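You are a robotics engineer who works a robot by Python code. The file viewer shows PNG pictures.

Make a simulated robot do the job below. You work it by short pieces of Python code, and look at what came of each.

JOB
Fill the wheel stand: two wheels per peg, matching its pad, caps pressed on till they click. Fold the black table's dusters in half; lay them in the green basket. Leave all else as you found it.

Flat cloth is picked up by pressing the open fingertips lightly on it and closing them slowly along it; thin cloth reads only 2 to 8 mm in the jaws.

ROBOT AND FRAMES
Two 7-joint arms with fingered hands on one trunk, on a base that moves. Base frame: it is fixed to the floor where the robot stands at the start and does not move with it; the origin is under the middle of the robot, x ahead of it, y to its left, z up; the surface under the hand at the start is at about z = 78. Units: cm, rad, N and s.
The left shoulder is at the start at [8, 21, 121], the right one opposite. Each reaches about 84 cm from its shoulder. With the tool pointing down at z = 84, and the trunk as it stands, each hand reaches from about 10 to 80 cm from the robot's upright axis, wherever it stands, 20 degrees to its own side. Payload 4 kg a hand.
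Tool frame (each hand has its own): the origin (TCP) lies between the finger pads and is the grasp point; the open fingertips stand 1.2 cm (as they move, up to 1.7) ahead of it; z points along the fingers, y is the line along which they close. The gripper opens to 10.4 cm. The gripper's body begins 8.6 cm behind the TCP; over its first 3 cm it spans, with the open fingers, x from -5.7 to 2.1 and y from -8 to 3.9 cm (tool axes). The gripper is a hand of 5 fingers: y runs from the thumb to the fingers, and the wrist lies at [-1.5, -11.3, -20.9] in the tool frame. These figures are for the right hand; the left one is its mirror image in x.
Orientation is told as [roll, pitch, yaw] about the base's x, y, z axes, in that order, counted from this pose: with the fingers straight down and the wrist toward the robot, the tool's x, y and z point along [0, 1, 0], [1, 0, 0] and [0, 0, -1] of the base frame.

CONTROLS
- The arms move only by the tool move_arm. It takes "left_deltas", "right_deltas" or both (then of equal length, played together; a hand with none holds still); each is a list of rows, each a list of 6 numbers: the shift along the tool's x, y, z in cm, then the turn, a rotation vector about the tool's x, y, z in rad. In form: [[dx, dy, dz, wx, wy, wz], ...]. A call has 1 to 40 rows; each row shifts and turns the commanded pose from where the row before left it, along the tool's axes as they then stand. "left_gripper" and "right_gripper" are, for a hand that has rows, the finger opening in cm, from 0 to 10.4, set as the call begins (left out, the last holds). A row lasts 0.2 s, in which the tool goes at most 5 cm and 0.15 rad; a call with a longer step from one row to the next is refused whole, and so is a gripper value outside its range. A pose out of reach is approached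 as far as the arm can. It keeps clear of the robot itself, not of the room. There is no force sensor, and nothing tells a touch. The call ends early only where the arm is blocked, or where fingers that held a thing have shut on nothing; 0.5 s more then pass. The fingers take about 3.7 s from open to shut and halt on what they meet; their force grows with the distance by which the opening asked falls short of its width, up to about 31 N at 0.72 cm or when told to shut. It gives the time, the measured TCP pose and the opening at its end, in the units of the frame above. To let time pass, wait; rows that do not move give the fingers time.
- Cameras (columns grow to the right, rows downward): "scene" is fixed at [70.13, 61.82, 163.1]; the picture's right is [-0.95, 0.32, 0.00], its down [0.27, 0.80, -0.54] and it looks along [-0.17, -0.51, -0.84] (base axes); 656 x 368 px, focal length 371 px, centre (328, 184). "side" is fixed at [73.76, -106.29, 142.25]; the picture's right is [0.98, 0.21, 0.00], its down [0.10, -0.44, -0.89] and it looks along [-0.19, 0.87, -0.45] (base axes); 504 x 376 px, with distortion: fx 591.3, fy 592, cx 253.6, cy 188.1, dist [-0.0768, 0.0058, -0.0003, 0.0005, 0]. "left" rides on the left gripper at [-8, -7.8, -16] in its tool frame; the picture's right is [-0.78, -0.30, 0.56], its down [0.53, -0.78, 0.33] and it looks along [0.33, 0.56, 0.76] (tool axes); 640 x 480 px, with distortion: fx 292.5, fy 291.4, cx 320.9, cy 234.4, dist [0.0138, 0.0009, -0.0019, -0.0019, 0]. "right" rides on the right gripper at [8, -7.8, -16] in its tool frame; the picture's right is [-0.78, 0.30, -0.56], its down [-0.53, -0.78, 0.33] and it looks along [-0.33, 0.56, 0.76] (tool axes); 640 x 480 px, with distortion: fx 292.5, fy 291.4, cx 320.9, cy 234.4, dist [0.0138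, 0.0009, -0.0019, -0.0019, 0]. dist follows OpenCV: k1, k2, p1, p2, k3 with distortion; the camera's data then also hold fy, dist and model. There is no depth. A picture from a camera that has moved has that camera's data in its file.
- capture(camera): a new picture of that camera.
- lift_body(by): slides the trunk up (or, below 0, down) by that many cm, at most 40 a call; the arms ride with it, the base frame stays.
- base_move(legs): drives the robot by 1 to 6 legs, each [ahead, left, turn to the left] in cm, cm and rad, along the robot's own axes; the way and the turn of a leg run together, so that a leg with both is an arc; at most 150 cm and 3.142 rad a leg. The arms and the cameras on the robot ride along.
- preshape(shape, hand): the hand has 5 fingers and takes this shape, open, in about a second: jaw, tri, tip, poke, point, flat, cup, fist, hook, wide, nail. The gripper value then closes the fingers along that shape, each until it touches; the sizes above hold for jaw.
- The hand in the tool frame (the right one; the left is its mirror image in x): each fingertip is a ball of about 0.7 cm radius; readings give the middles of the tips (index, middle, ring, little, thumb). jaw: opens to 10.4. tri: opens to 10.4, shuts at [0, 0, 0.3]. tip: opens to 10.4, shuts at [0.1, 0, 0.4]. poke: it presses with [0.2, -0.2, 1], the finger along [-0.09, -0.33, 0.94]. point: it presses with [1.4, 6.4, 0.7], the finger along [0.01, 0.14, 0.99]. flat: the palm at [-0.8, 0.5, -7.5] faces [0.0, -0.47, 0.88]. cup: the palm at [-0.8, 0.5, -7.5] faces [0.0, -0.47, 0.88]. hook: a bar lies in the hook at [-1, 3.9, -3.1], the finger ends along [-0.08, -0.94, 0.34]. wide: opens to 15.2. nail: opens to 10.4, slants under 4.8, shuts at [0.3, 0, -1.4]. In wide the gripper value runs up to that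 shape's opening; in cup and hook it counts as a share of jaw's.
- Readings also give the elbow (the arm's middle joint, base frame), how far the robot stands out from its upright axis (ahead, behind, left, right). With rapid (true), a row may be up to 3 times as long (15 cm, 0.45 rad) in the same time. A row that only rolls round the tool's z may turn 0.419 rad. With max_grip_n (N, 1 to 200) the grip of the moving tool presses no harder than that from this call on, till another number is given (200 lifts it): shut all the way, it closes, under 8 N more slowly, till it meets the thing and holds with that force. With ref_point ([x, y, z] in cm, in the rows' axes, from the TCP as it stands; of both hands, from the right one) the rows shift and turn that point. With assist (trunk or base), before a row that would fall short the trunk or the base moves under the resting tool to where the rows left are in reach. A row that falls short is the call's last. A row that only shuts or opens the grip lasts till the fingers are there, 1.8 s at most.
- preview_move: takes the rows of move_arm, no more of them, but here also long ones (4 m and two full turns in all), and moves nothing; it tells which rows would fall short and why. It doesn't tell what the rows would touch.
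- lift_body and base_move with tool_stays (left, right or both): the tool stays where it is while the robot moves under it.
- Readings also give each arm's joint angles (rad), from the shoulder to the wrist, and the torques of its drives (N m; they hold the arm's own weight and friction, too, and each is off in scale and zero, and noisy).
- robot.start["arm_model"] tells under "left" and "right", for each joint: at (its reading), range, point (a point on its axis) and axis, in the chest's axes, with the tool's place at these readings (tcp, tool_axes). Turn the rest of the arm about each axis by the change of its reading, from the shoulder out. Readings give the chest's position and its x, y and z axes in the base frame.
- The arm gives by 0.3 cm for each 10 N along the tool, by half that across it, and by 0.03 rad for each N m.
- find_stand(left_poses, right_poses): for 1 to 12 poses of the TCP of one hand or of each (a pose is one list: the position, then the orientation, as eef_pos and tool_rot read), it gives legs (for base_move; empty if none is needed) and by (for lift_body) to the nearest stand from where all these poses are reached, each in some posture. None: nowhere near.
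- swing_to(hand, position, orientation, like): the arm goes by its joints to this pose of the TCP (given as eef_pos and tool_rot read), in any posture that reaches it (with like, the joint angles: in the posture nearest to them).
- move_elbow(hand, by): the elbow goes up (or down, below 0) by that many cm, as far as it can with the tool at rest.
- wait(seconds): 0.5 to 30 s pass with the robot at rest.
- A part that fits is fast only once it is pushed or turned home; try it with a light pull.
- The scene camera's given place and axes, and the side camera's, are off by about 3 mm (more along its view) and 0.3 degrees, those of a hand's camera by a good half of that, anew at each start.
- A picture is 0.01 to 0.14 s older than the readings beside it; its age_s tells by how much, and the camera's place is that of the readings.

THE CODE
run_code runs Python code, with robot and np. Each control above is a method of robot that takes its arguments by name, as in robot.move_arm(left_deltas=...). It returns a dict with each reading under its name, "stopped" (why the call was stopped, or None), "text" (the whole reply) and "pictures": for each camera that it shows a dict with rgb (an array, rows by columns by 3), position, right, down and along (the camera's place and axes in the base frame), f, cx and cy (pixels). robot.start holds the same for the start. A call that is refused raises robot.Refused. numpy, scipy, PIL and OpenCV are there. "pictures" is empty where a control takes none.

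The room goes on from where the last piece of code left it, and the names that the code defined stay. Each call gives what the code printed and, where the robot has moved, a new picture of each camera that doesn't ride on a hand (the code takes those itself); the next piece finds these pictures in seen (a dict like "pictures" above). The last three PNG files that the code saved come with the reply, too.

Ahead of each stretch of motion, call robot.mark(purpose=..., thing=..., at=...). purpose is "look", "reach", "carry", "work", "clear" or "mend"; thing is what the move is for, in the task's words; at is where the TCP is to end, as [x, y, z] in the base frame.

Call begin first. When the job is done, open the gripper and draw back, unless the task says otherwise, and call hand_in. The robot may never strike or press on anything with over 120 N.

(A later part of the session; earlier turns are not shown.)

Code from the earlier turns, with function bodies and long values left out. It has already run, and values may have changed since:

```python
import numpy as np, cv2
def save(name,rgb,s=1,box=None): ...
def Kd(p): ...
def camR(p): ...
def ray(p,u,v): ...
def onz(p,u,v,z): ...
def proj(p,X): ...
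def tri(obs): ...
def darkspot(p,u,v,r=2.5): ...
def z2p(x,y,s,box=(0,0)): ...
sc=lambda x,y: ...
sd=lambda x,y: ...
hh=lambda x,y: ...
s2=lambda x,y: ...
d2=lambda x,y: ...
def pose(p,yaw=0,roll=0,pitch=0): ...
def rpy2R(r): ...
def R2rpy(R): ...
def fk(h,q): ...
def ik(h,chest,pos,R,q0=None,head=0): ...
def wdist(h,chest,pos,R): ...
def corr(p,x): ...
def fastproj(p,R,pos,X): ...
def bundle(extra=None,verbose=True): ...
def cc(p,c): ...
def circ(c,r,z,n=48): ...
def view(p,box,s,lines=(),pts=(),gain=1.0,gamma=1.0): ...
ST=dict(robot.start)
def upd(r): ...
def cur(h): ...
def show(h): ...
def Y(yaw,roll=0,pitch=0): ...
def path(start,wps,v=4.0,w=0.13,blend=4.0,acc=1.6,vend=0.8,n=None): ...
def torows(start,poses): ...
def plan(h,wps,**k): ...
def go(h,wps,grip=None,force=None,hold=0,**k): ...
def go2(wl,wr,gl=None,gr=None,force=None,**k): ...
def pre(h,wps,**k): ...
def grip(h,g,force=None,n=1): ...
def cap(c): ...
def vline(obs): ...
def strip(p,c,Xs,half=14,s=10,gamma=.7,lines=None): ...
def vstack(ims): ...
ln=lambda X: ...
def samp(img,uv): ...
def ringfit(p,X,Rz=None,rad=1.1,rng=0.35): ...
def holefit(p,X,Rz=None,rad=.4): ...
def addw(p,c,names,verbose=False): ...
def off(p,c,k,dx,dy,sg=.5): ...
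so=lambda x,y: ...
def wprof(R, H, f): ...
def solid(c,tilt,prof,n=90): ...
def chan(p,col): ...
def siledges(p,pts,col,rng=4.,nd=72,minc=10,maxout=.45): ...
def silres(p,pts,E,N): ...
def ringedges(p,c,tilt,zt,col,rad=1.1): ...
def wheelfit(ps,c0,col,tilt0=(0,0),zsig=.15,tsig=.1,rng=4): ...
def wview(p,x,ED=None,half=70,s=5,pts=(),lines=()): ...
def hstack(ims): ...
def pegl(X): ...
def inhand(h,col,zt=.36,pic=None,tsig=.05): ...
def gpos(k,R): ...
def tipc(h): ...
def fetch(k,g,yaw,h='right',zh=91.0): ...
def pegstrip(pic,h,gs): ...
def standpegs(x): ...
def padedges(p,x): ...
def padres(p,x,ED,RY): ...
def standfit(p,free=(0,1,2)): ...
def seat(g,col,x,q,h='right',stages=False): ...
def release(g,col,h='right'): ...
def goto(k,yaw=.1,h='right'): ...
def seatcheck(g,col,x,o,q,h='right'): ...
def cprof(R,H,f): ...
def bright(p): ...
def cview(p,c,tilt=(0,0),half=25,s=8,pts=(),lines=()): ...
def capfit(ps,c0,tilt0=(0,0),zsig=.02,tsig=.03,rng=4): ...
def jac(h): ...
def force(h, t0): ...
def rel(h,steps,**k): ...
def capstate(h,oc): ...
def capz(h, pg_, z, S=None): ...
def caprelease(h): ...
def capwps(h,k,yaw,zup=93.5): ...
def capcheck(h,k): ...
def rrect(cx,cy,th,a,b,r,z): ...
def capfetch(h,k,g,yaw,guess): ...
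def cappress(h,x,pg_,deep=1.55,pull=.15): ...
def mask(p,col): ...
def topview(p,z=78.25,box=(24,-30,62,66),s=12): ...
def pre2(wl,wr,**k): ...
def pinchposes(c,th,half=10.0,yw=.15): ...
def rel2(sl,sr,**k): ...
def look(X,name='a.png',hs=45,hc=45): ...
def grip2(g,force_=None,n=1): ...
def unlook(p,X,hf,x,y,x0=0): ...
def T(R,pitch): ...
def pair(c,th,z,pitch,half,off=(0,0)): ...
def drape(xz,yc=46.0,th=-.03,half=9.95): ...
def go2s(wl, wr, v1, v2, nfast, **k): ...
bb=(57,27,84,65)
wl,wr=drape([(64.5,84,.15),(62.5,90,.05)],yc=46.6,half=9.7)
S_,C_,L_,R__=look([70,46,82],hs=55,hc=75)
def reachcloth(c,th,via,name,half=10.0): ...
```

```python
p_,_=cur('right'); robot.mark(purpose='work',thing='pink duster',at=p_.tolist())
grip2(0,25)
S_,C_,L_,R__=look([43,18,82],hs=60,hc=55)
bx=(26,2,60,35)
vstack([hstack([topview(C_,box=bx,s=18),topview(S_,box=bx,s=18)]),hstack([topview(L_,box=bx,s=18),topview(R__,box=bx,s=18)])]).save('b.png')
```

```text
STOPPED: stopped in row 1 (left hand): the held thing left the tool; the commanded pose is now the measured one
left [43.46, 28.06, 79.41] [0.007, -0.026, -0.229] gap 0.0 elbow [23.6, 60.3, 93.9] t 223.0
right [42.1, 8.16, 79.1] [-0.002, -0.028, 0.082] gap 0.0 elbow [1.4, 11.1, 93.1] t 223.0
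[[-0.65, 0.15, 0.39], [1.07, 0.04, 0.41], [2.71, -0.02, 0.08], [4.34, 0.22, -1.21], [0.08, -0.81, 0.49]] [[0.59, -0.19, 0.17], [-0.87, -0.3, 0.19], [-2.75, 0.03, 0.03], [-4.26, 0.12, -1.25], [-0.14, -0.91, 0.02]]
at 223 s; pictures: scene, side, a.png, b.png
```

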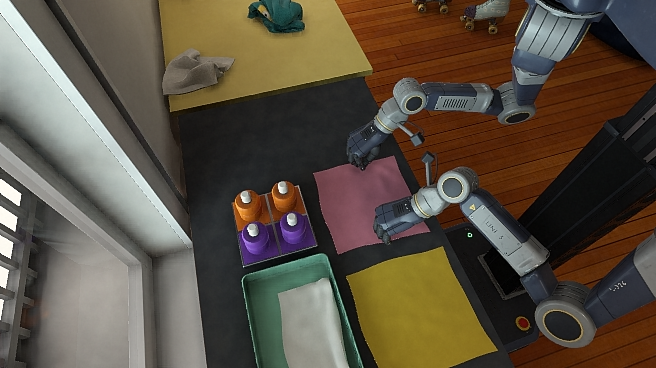

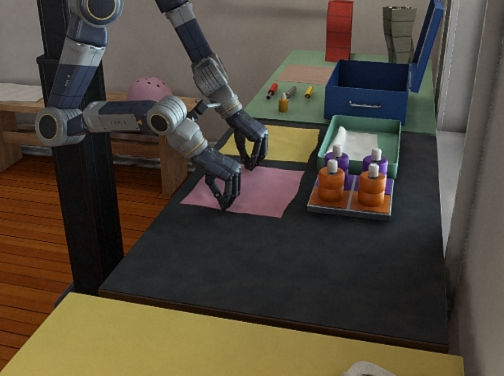

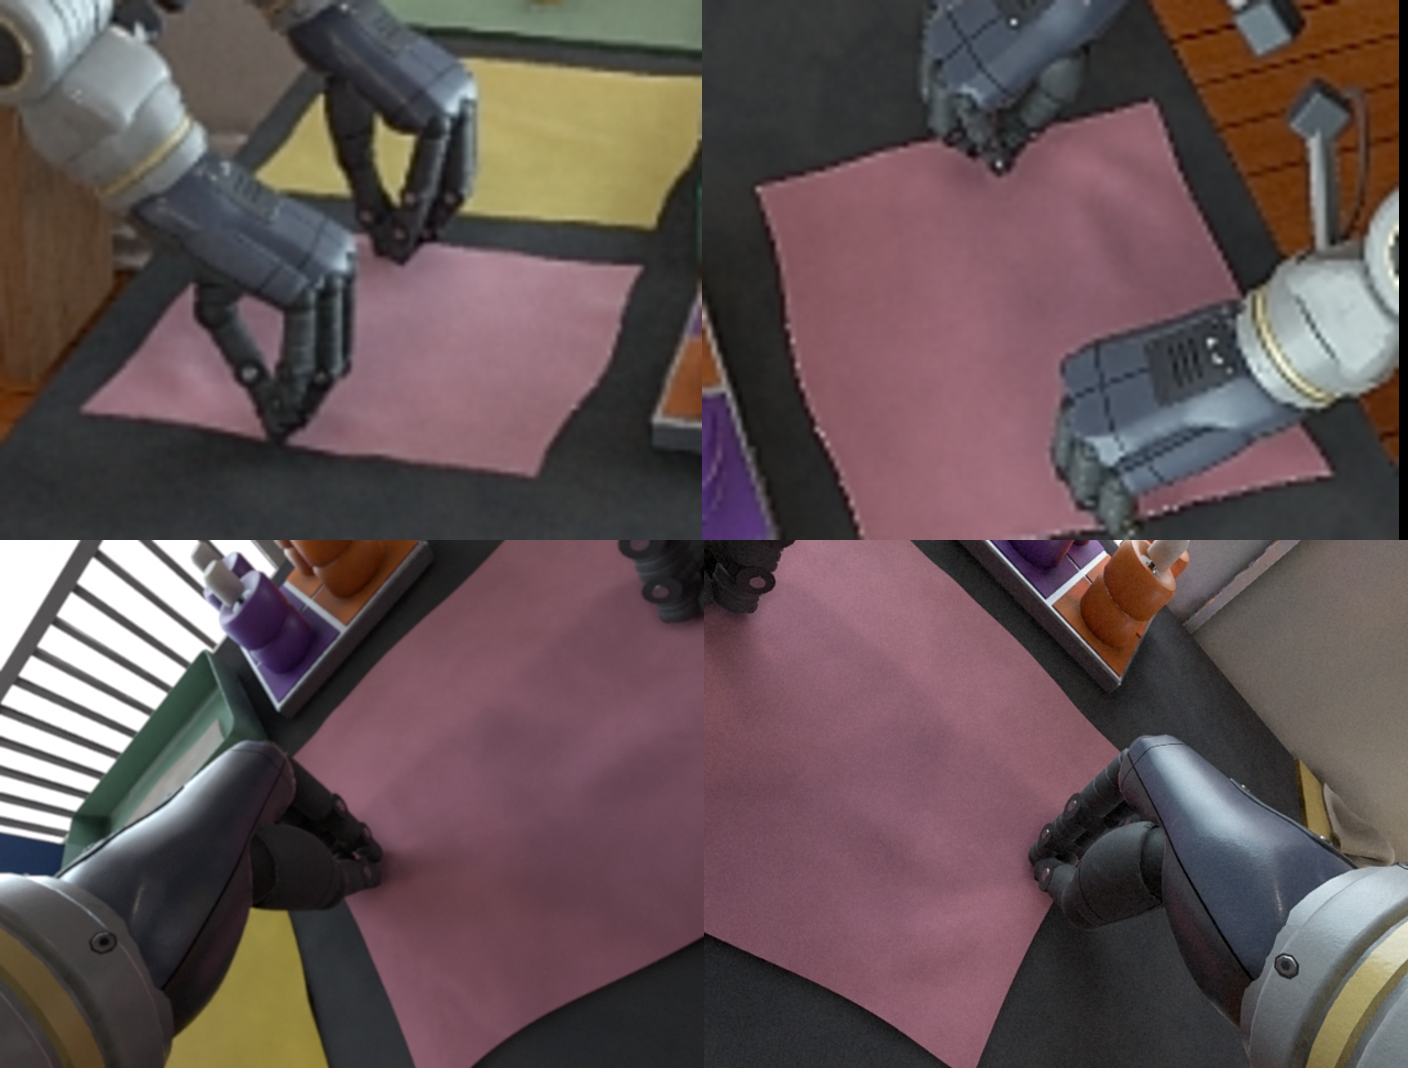

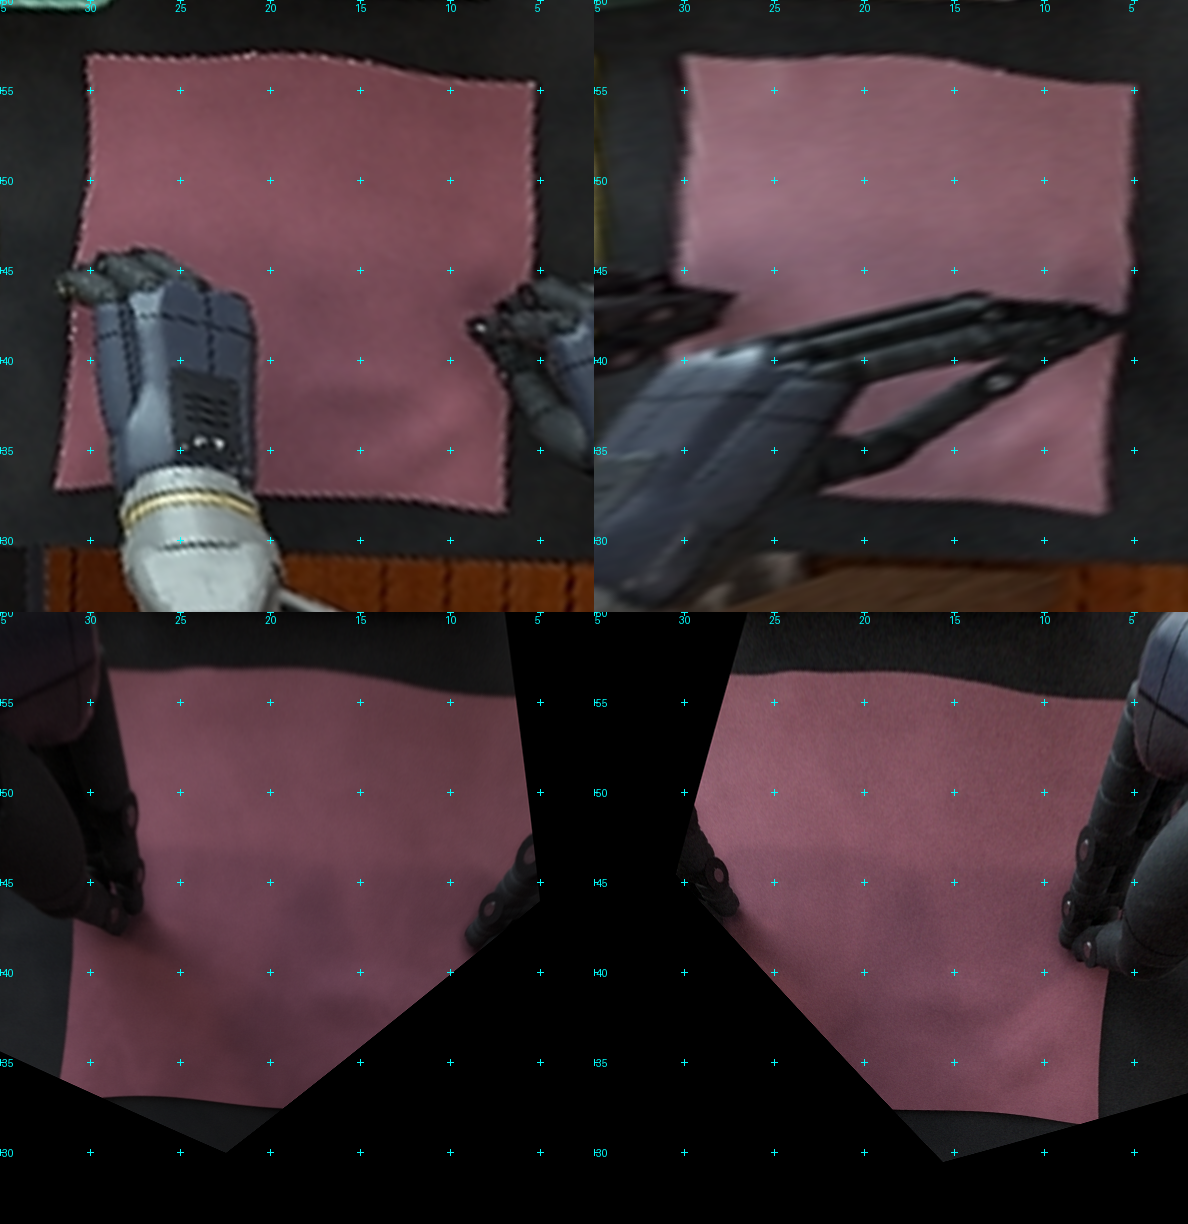

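```python
robot.mark(purpose='mend',thing='pink duster',at=[42.1,8.2,79])
(a,Ra),(b,Rb)=pair([42.8,18.15],-.07,80.1,-.005,10)
A={h+'_deltas':torows(cur(h),[(p_,R_)]*10) for h,p_,R_ in (('left',a,Ra),('right',b,Rb))}
upd(robot.move_arm(**A,left_gripper=5.4,right_gripper=5.4)); show('left'); show('right')
TL,TR=np.array(ST['left_joint torques']),np.array(ST['right_joint torques'])
t0={h:np.array(ST[h+'_fingertips']) for h in ('left','right')}; print(t0['left'][[0,1,4]].tolist(),t0['right'][[0,1,4]].tolist())
A={h+'_deltas':torows(cur(h),[(np.r_[p_[:2],z],R_) for z in (79.55,79.15,zf)]) for h,p_,R_,zf in (('left',a,Ra,78.87),('right',b,Rb,78.8))}
upd(robot.move_arm(**A)); show('left'); show('right')
print(force('left',TL).round(1),force('right',TR).round(1))
for h in ('left','right'):
    p_,R_=cur(h); print(h,(np.array(ST[h+'_fingertips'])@R_.T+p_).round(2)[[0,1,4]].tolist(),(np.array(ST[h+'_fingertips'])-t0[h]).round(2)[[0,1,4]].tolist())
```

```text
left [43.54, 28.15, 79.95] [0.0, -0.007, -0.218] gap 5.28 elbow [23.9, 60.2, 94.1] t 225.2
right [42.1, 8.22, 80.11] [-0.002, -0.007, 0.084] gap 5.36 elbow [2.3, 11.7, 92.7] t 225.2
[[-0.54, 3.48, 0.41], [1.08, 3.36, 0.44], [-0.03, -3.52, 0.37]] [[0.64, 3.44, 0.41], [-1.06, 3.39, 0.42], [0.01, -3.55, 0.22]]
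left [43.56, 28.08, 79.28] [-0.004, -0.007, -0.22] gap 5.43 elbow [23.7, 60.2, 94.0] t 226.3
right [42.07, 8.19, 79.17] [0.002, 0.0, 0.077] gap 5.36 elbow [2.3, 11.7, 92.8] t 226.3
[-1.9  0.1  8.9] [-1.  -0.3  7. ]
left [[46.84, 26.79, 78.9], [47.08, 28.4, 78.86], [40.12, 28.82, 78.89]] [[0.0, 0.0, 0.0], [0.0, 0.0, 0.0], [0.0, 0.0, 0.0]]
right [[45.45, 9.09, 78.76], [45.53, 7.39, 78.75], [38.53, 7.93, 78.95]] [[0.0, 0.0, 0.0], [0.0, 0.0, 0.0], [0.0, 0.0, 0.0]]
at 226 s; pictures: scene, side
```

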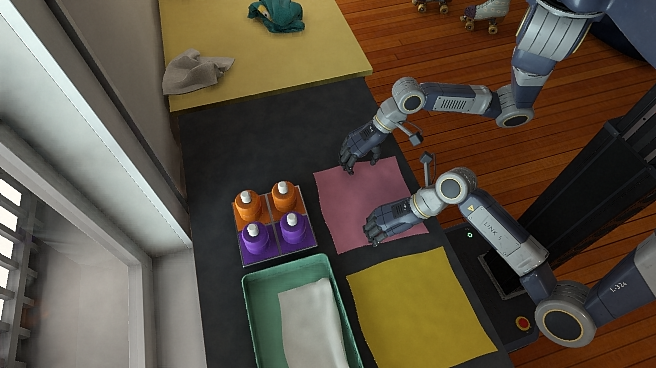

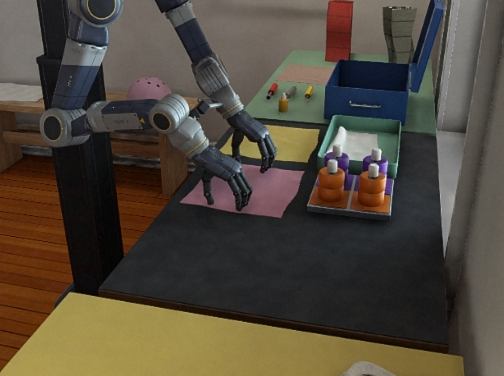

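```python
p_,_=cur('right'); robot.mark(purpose='work',thing='pink duster',at=p_.tolist())
grip2(2.8,25)
print(force('left',TL).round(1),force('right',TR).round(1))
S_,C_,L_,R__=look([43,18,82],hs=60,hc=55)
vstack([hstack([topview(C_,box=bx,s=18),topview(S_,box=bx,s=18)]),hstack([topview(L_,box=bx,s=18),topview(R__,box=bx,s=18)])]).save('b.png')
```

```text
left [43.72, 28.09, 79.05] [-0.002, -0.01, -0.22] gap 2.24 elbow [23.6, 60.2, 93.9] t 227.4
right [42.29, 8.25, 78.97] [0.002, -0.003, 0.079] gap 2.32 elbow [2.2, 11.6, 92.8] t 227.4
[[-0.6, 1.26, 0.15], [1.09, 1.54, 0.07], [2.76, 1.79, -0.06], [4.32, 2.04, -1.1], [-0.26, -0.14, -0.29]] [[0.5, 1.2, 0.15], [-1.01, 1.75, 0.16], [-2.84, 1.79, 0.0], [-4.25, 1.96, -1.17], [0.2, -0.07, -0.37]]
[ 2.2 -3.2  3.3] [2.3 0.7 2.4]
at 228 s; pictures: scene, side, a.png, b.png
```

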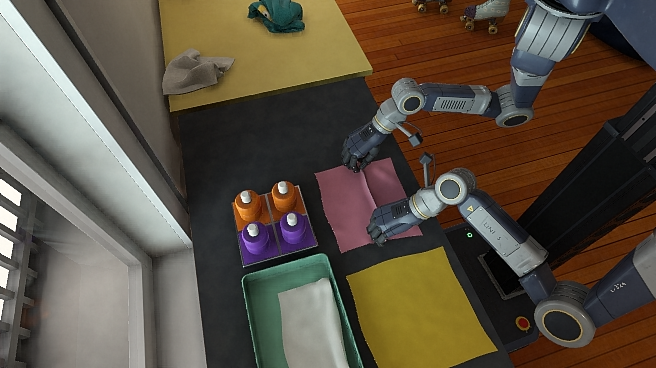

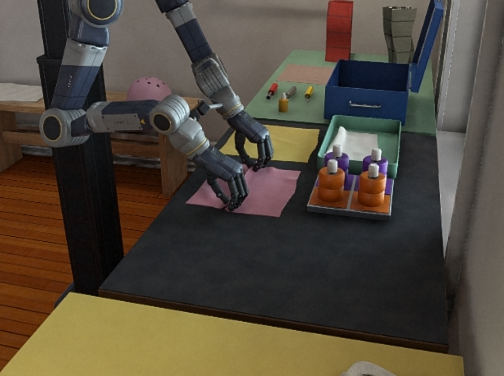

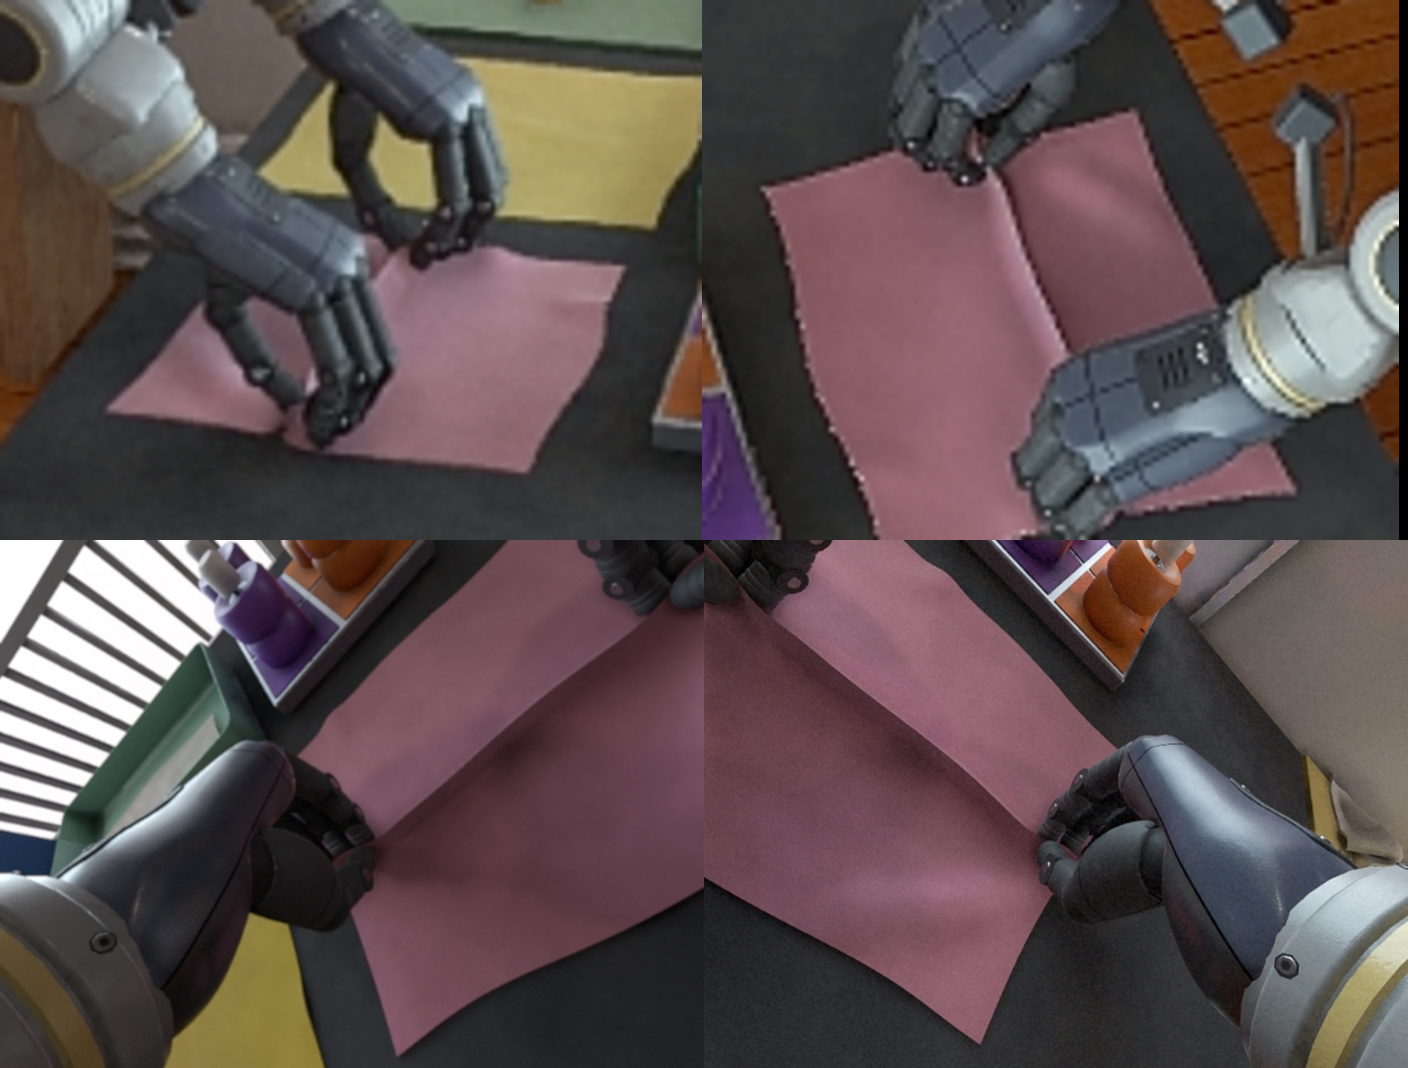

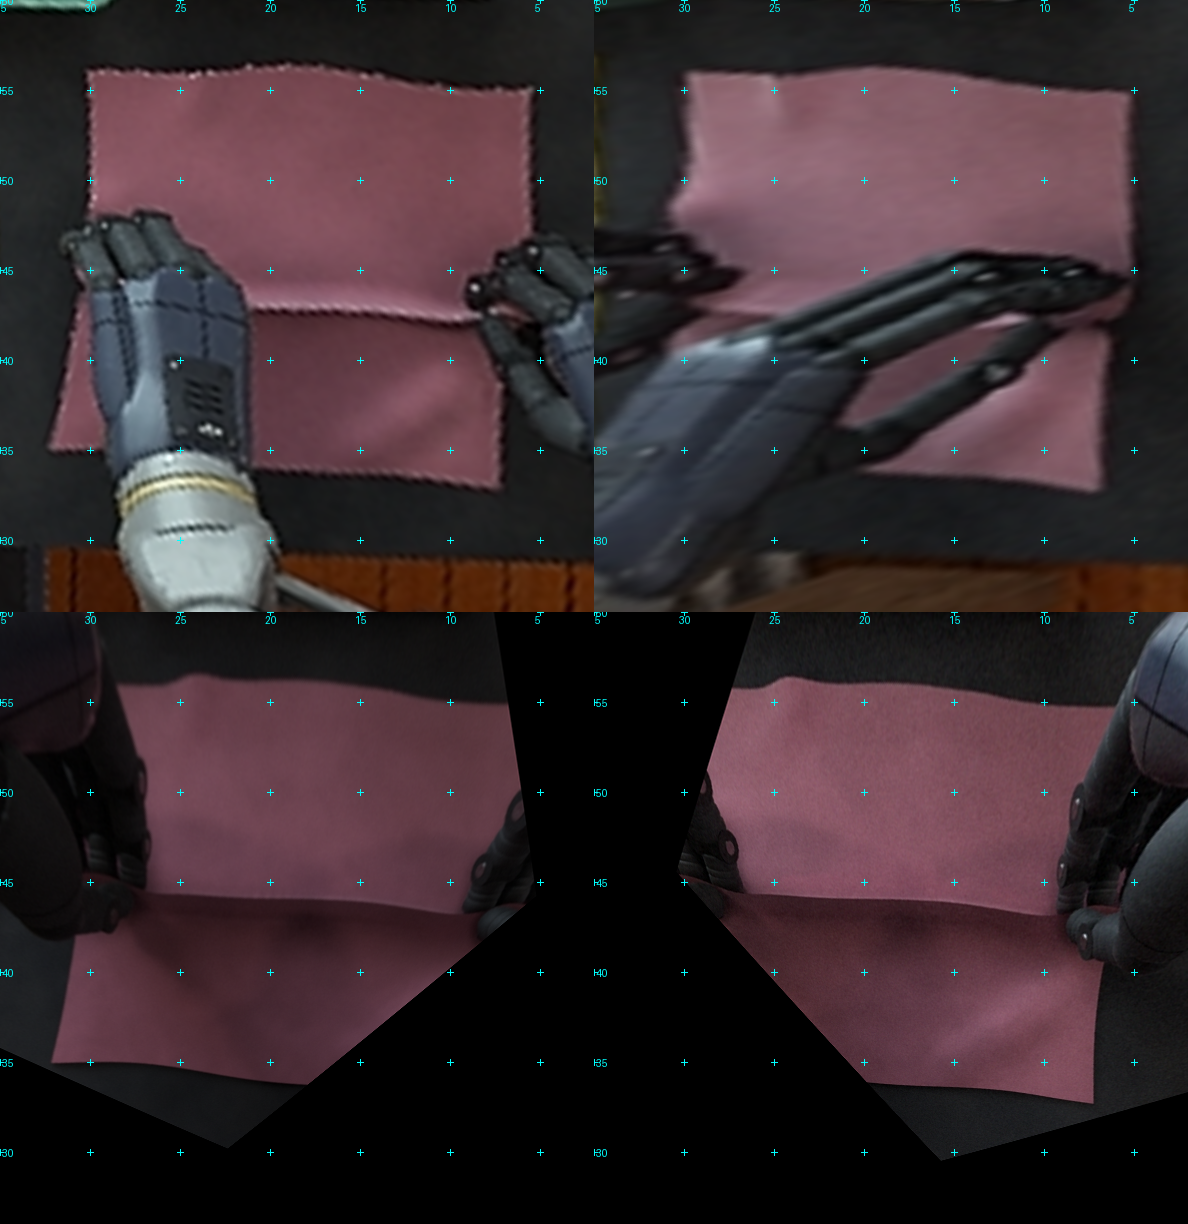

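```python
grip2(0,25)
print(force('left',TL).round(1),force('right',TR).round(1))
S_,C_,L_,R__=look([43,18,82],hs=60,hc=55)
vstack([hstack([topview(C_,box=bx,s=18),topview(S_,box=bx,s=18)]),hstack([topview(L_,box=bx,s=18),topview(R__,box=bx,s=18)])]).save('b.png')
```

```text
left [43.65, 28.02, 79.19] [-0.005, -0.016, -0.218] gap 0.84 elbow [23.5, 60.3, 93.9] t 228.6
right [42.15, 8.25, 79.07] [0.005, -0.007, 0.077] gap 0.91 elbow [2.1, 11.6, 92.8] t 228.6
[[-0.52, 1.13, 0.3], [1.06, 0.85, 0.21], [2.78, 0.54, -0.06], [4.32, 0.86, -1.18], [-0.11, -0.23, -0.1]] [[0.55, 0.85, 0.31], [-1.09, 0.76, 0.08], [-2.81, 0.68, -0.04], [-4.15, 0.93, -1.2], [-0.04, -0.38, -0.03]]
[ 1.4 -2.1  6.2] [-0.5  2.2  4.8]
at 229 s; pictures: scene, side, a.png, b.png
```

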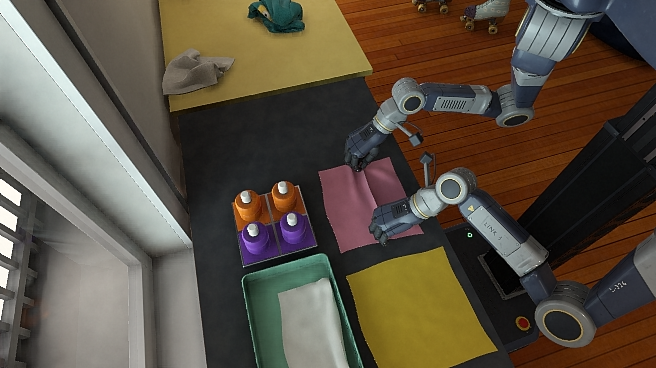

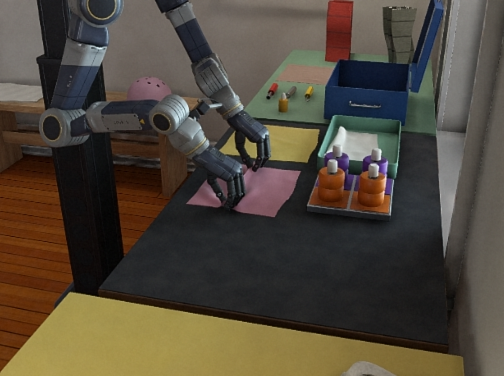

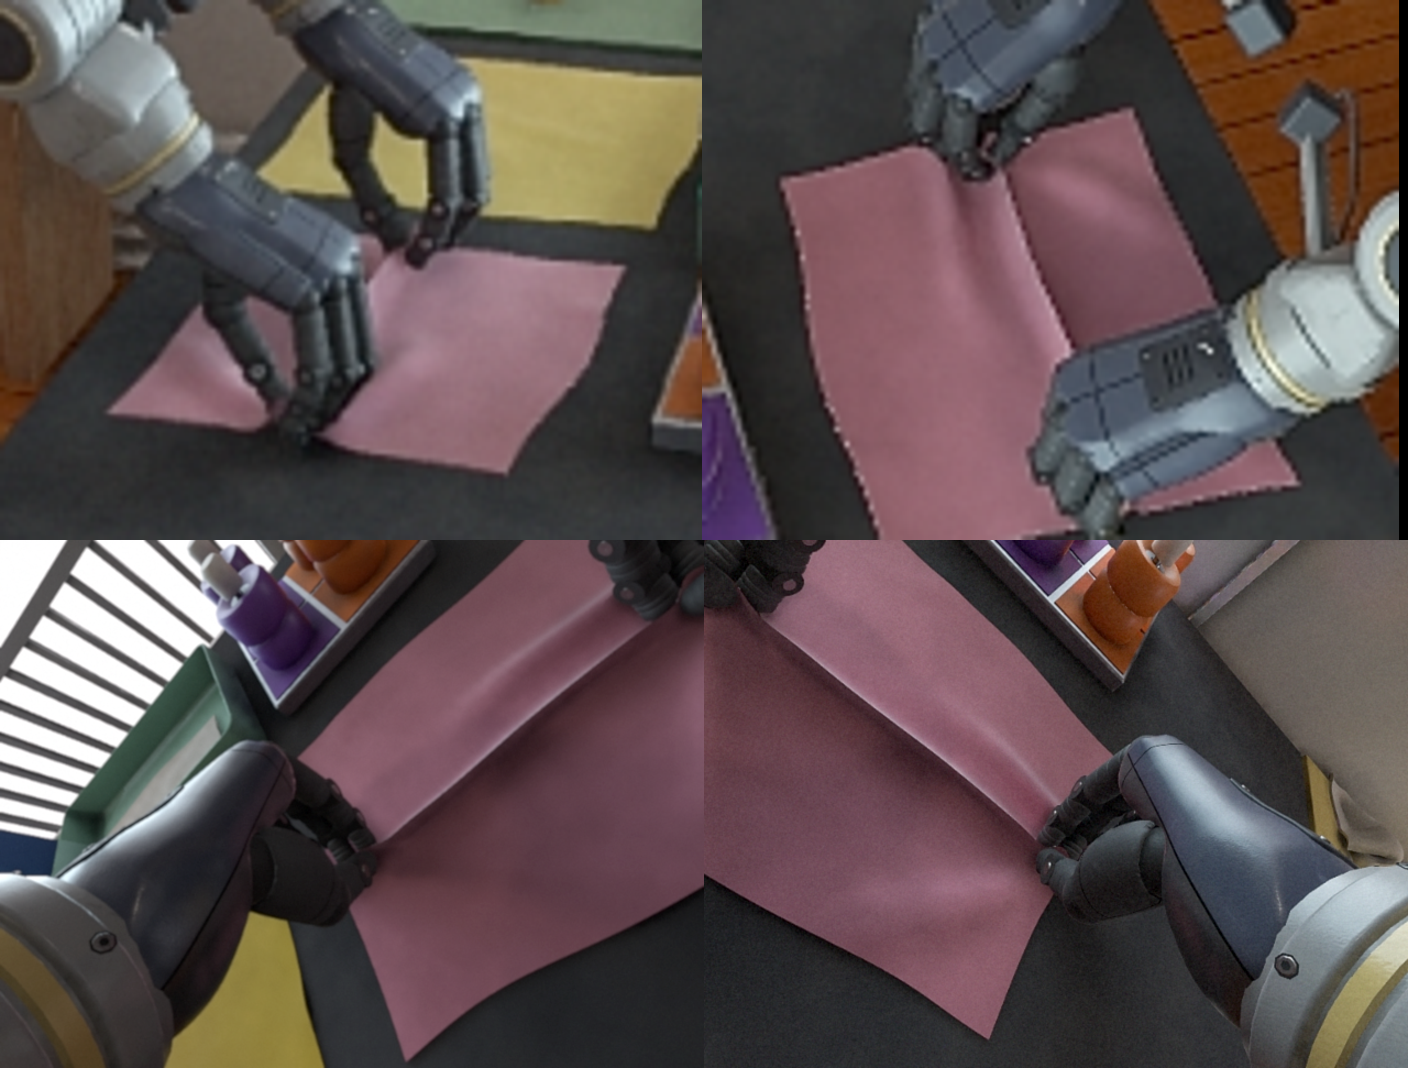

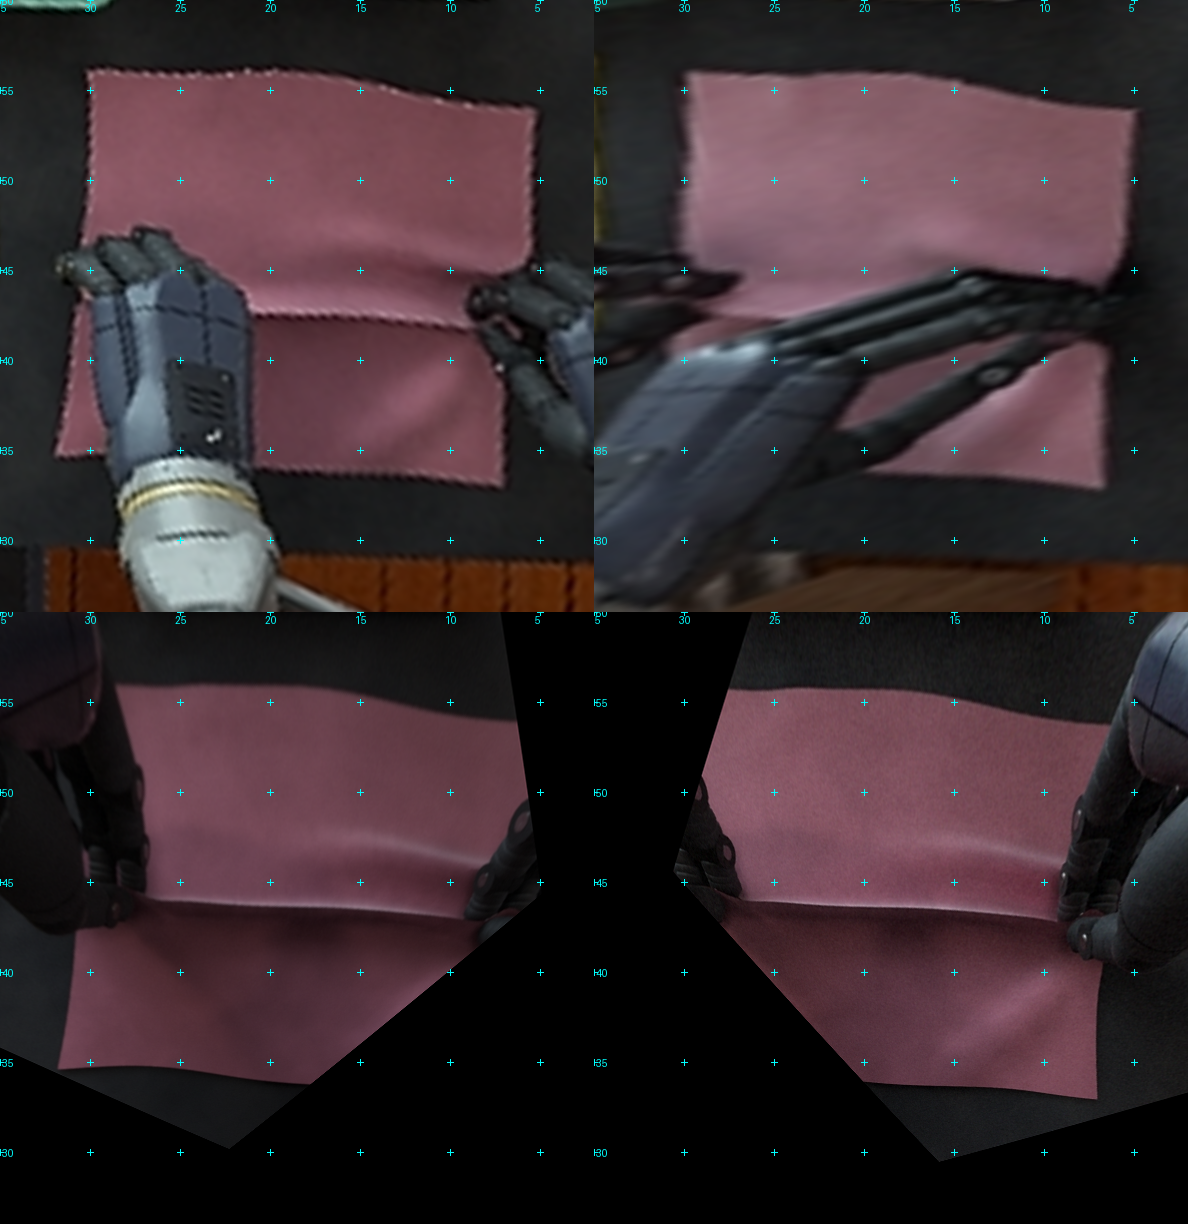

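```python
def liftcloth(name,z=95.5):
    a,Ra=cur('left'); b,Rb=cur('right'); robot.mark(purpose='work',thing=name,at=[b[0],b[1],z])
    st=[.5,.7,.9,1.1,1.4]; rest=z-79.0-sum(st)-1.8; n=int(np.ceil(rest/1.9)); st+=[rest/n]*n+[1.2,.6]
    rel2([[0,0,v] for v in st],[[0,0,v] for v in st])
    print(ST['left_fingertips'],ST['right_fingertips'])
liftcloth('pink duster')
S_,C_,L_,R__=look([43,18,90],hs=65,hc=55)
```

```text
left [43.69, 28.01, 95.37] [0.002, -0.007, -0.218] gap 0.0 elbow [30.9, 56.5, 98.9] t 232.6
right [42.23, 8.31, 95.15] [0.003, 0.0, 0.079] gap 0.0 elbow [21.7, 24.1, 94.0] t 232.6
[[-1.24, 0.64, 0.39], [1.04, 0.58, 0.42], [2.79, -0.03, 0.1], [4.17, 0.23, -1.17], [-0.32, -0.2, 0.0]] [[0.71, 0.71, 0.56], [-1.14, 0.56, 0.27], [-2.74, -0.02, -0.01], [-4.31, 0.15, -1.26], [0.11, -0.23, 0.07]]
at 233 s; pictures: scene, side, a.png
```

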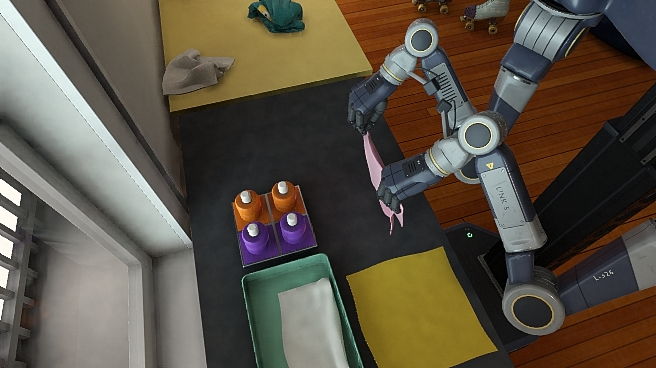

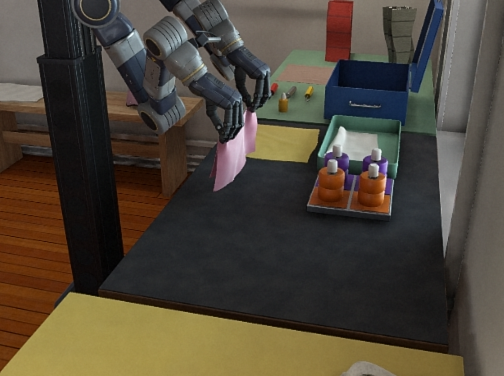

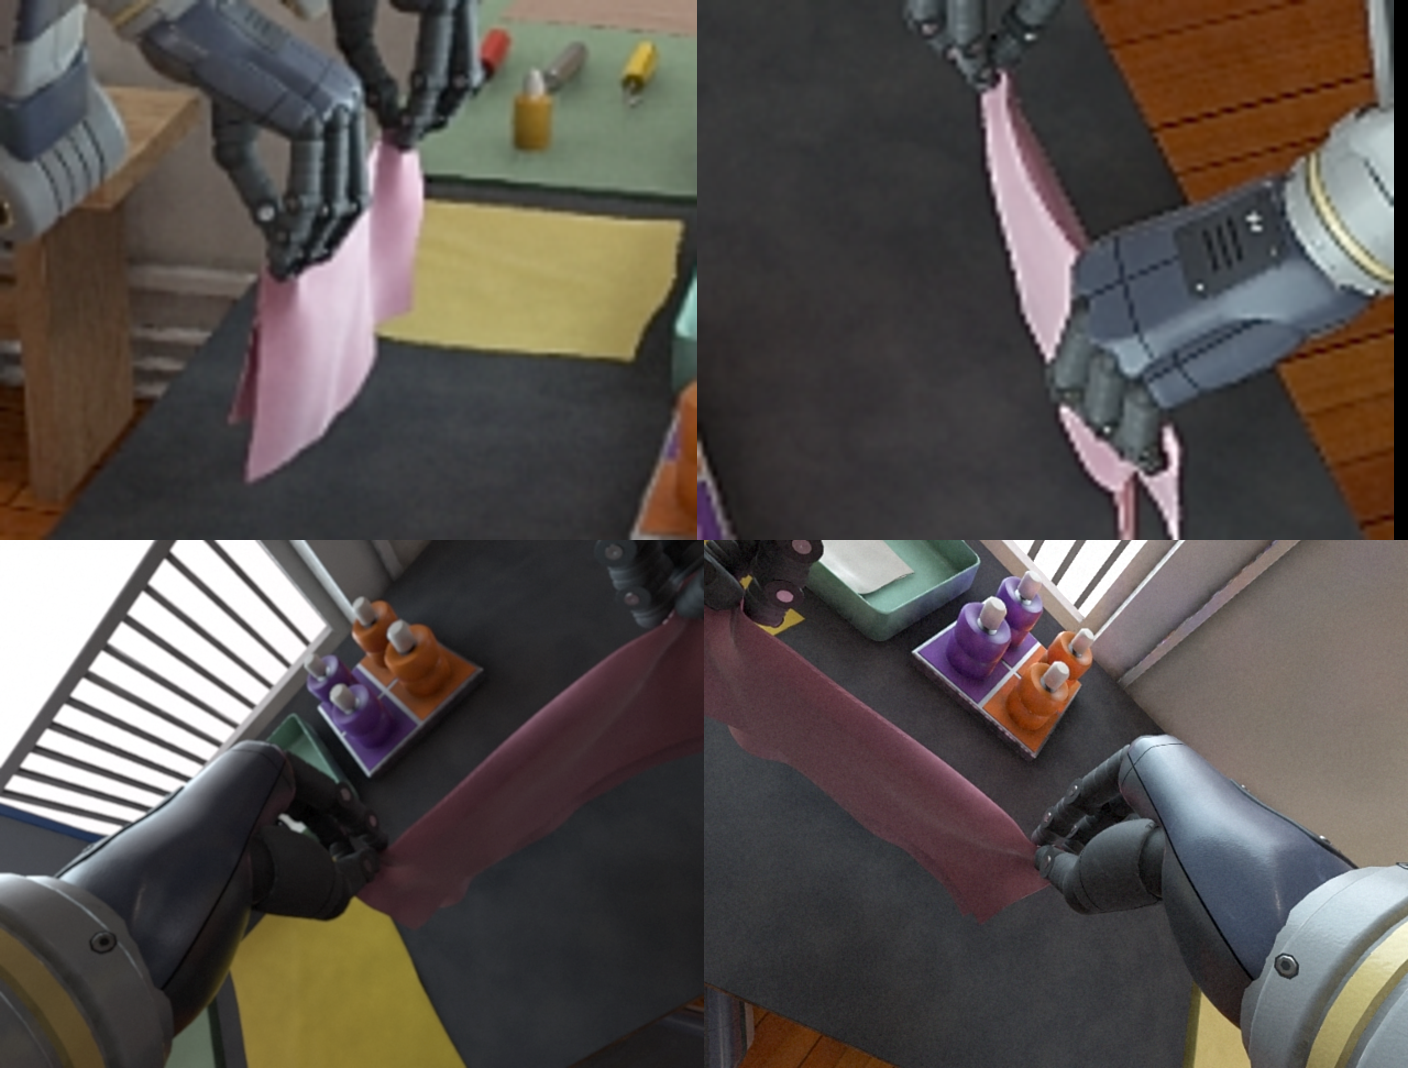

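```python
Xl=[43,18,90]
print('right near',tri([(S_,*unlook(S_,Xl,65,230,422)),(R__,*z2p(985-704,922-540,1.1))]))
o,r_=ray(S_,*unlook(S_,Xl,65,246,483))
for yy in (5,6,7): print('right far if y',yy,(o+r_*(yy-o[1])/r_[1]).round(1))
hstack([view(C_,(350,120,430,250),7,gamma=.8),view(S_,(195,100,275,200),9,gamma=.8)]).save('a.png')
hstack([view(L_,(290,200,520,400),3,gamma=.55),view(R__,(0,40,340,380),2,gamma=.55)]).save('b.png')
```

```text
right near (array([39.07714449,  6.72588124, 85.51732151]), [[0.2, -0.0], [-0.1, 0.7]])
right far if y 5 [40.3  5.  82.9]
right far if y 6 [40.   6.  82.3]
right far if y 7 [39.7  7.  81.8]
at 233 s; pictures: a.png, b.png
```

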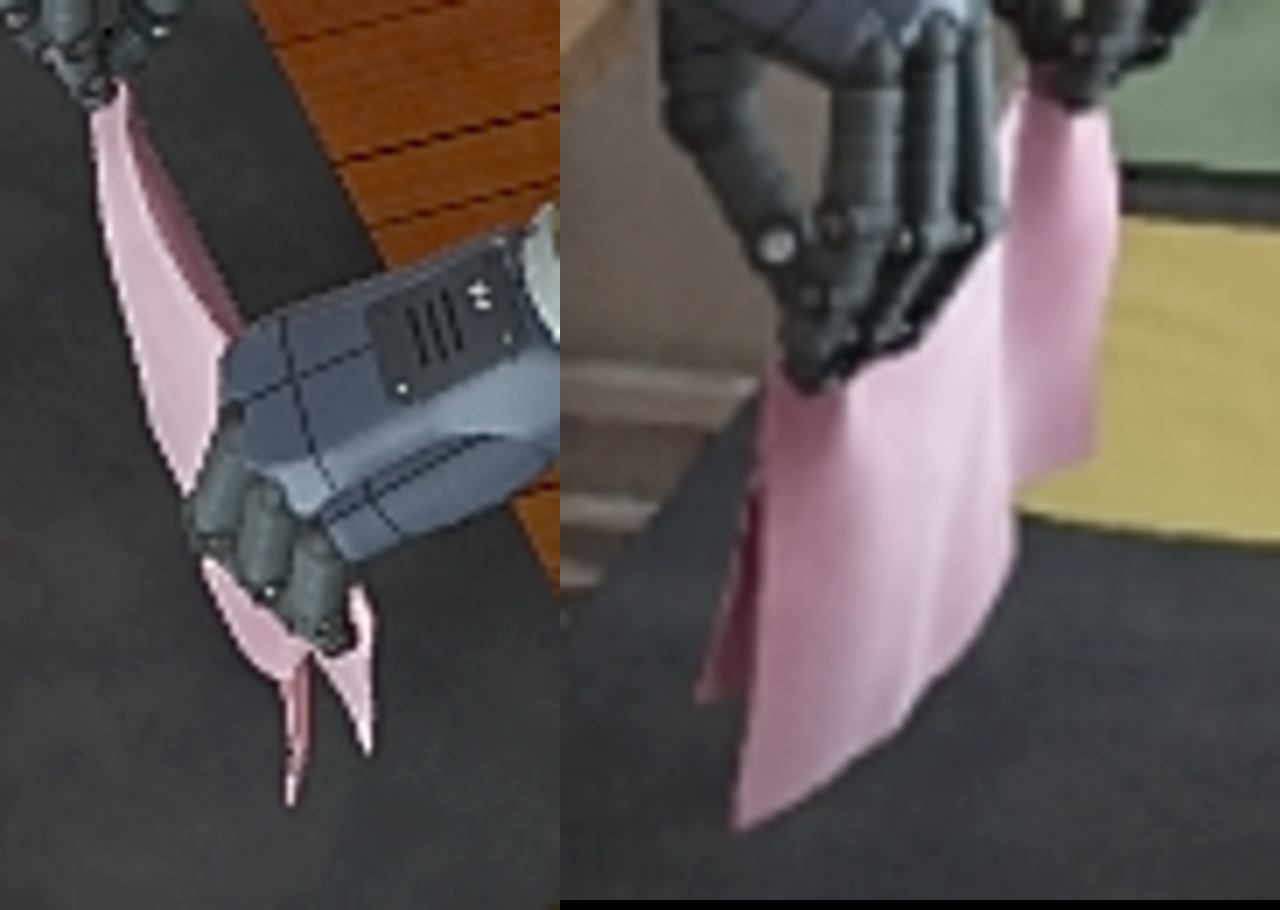

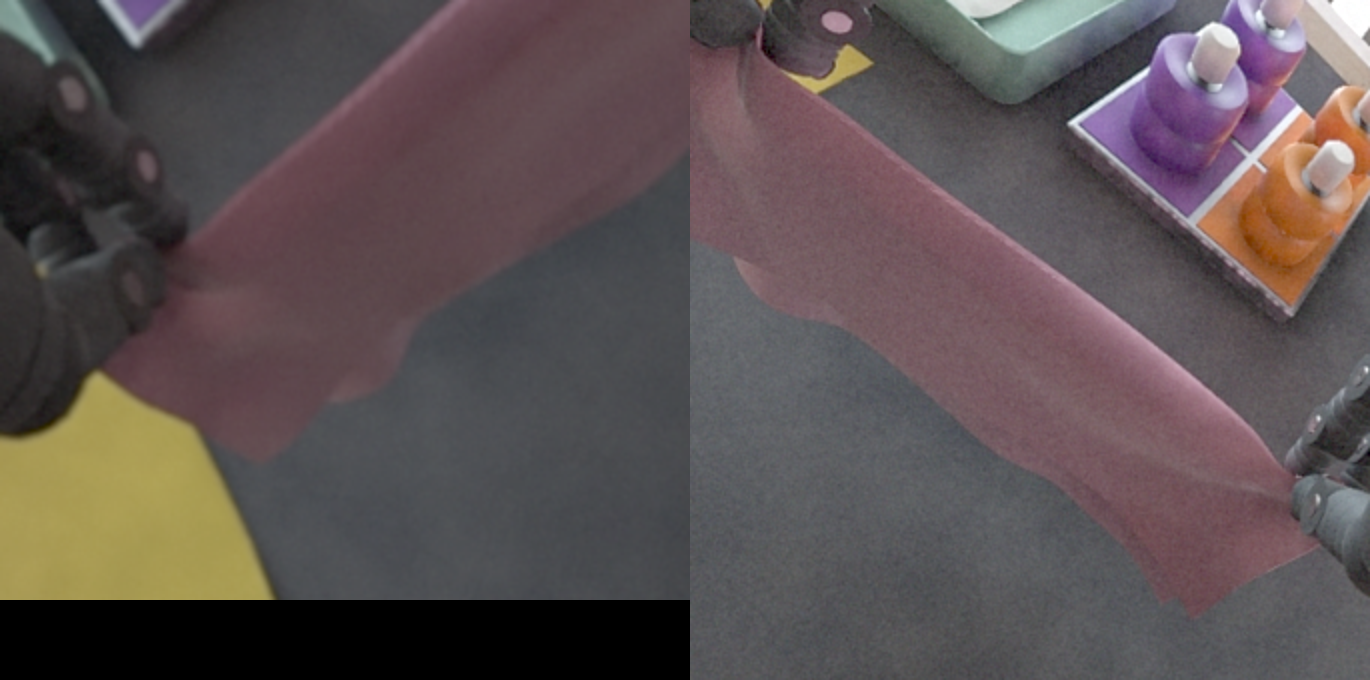

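```python
robot.mark(purpose='carry',thing='pink duster',at=[74.5,36.1,80.3])
wl,wr=drape([(51.5,96,-.05),(59,93.4,-.1),(65,91.5,-.14),(68.9,88.3,-.17),(71.6,84.8,-.19),(74.7,80.5,-.18)],half=9.87,yc=46.1)
go2s(wl,wr,3.2,1.5,2)
S_,C_,L_,R__=look([70,46,82],hs=55,hc=75)
vstack([hstack([topview(L_,79,bb,18),topview(R__,79,bb,18)]),hstack([topview(C_,79,bb,18),topview(S_,79,bb,18)])]).save('b.png')
```

```text
left [75.09, 55.88, 80.42] [0.031, -0.178, -0.183] gap 0.0 elbow [31.2, 66.7, 100.5] t 240.0
right [74.45, 35.95, 80.51] [-0.026, -0.181, 0.124] gap 0.0 elbow [29.6, 29.8, 101.6] t 240.0
at 240 s; pictures: scene, side, a.png, b.png
```

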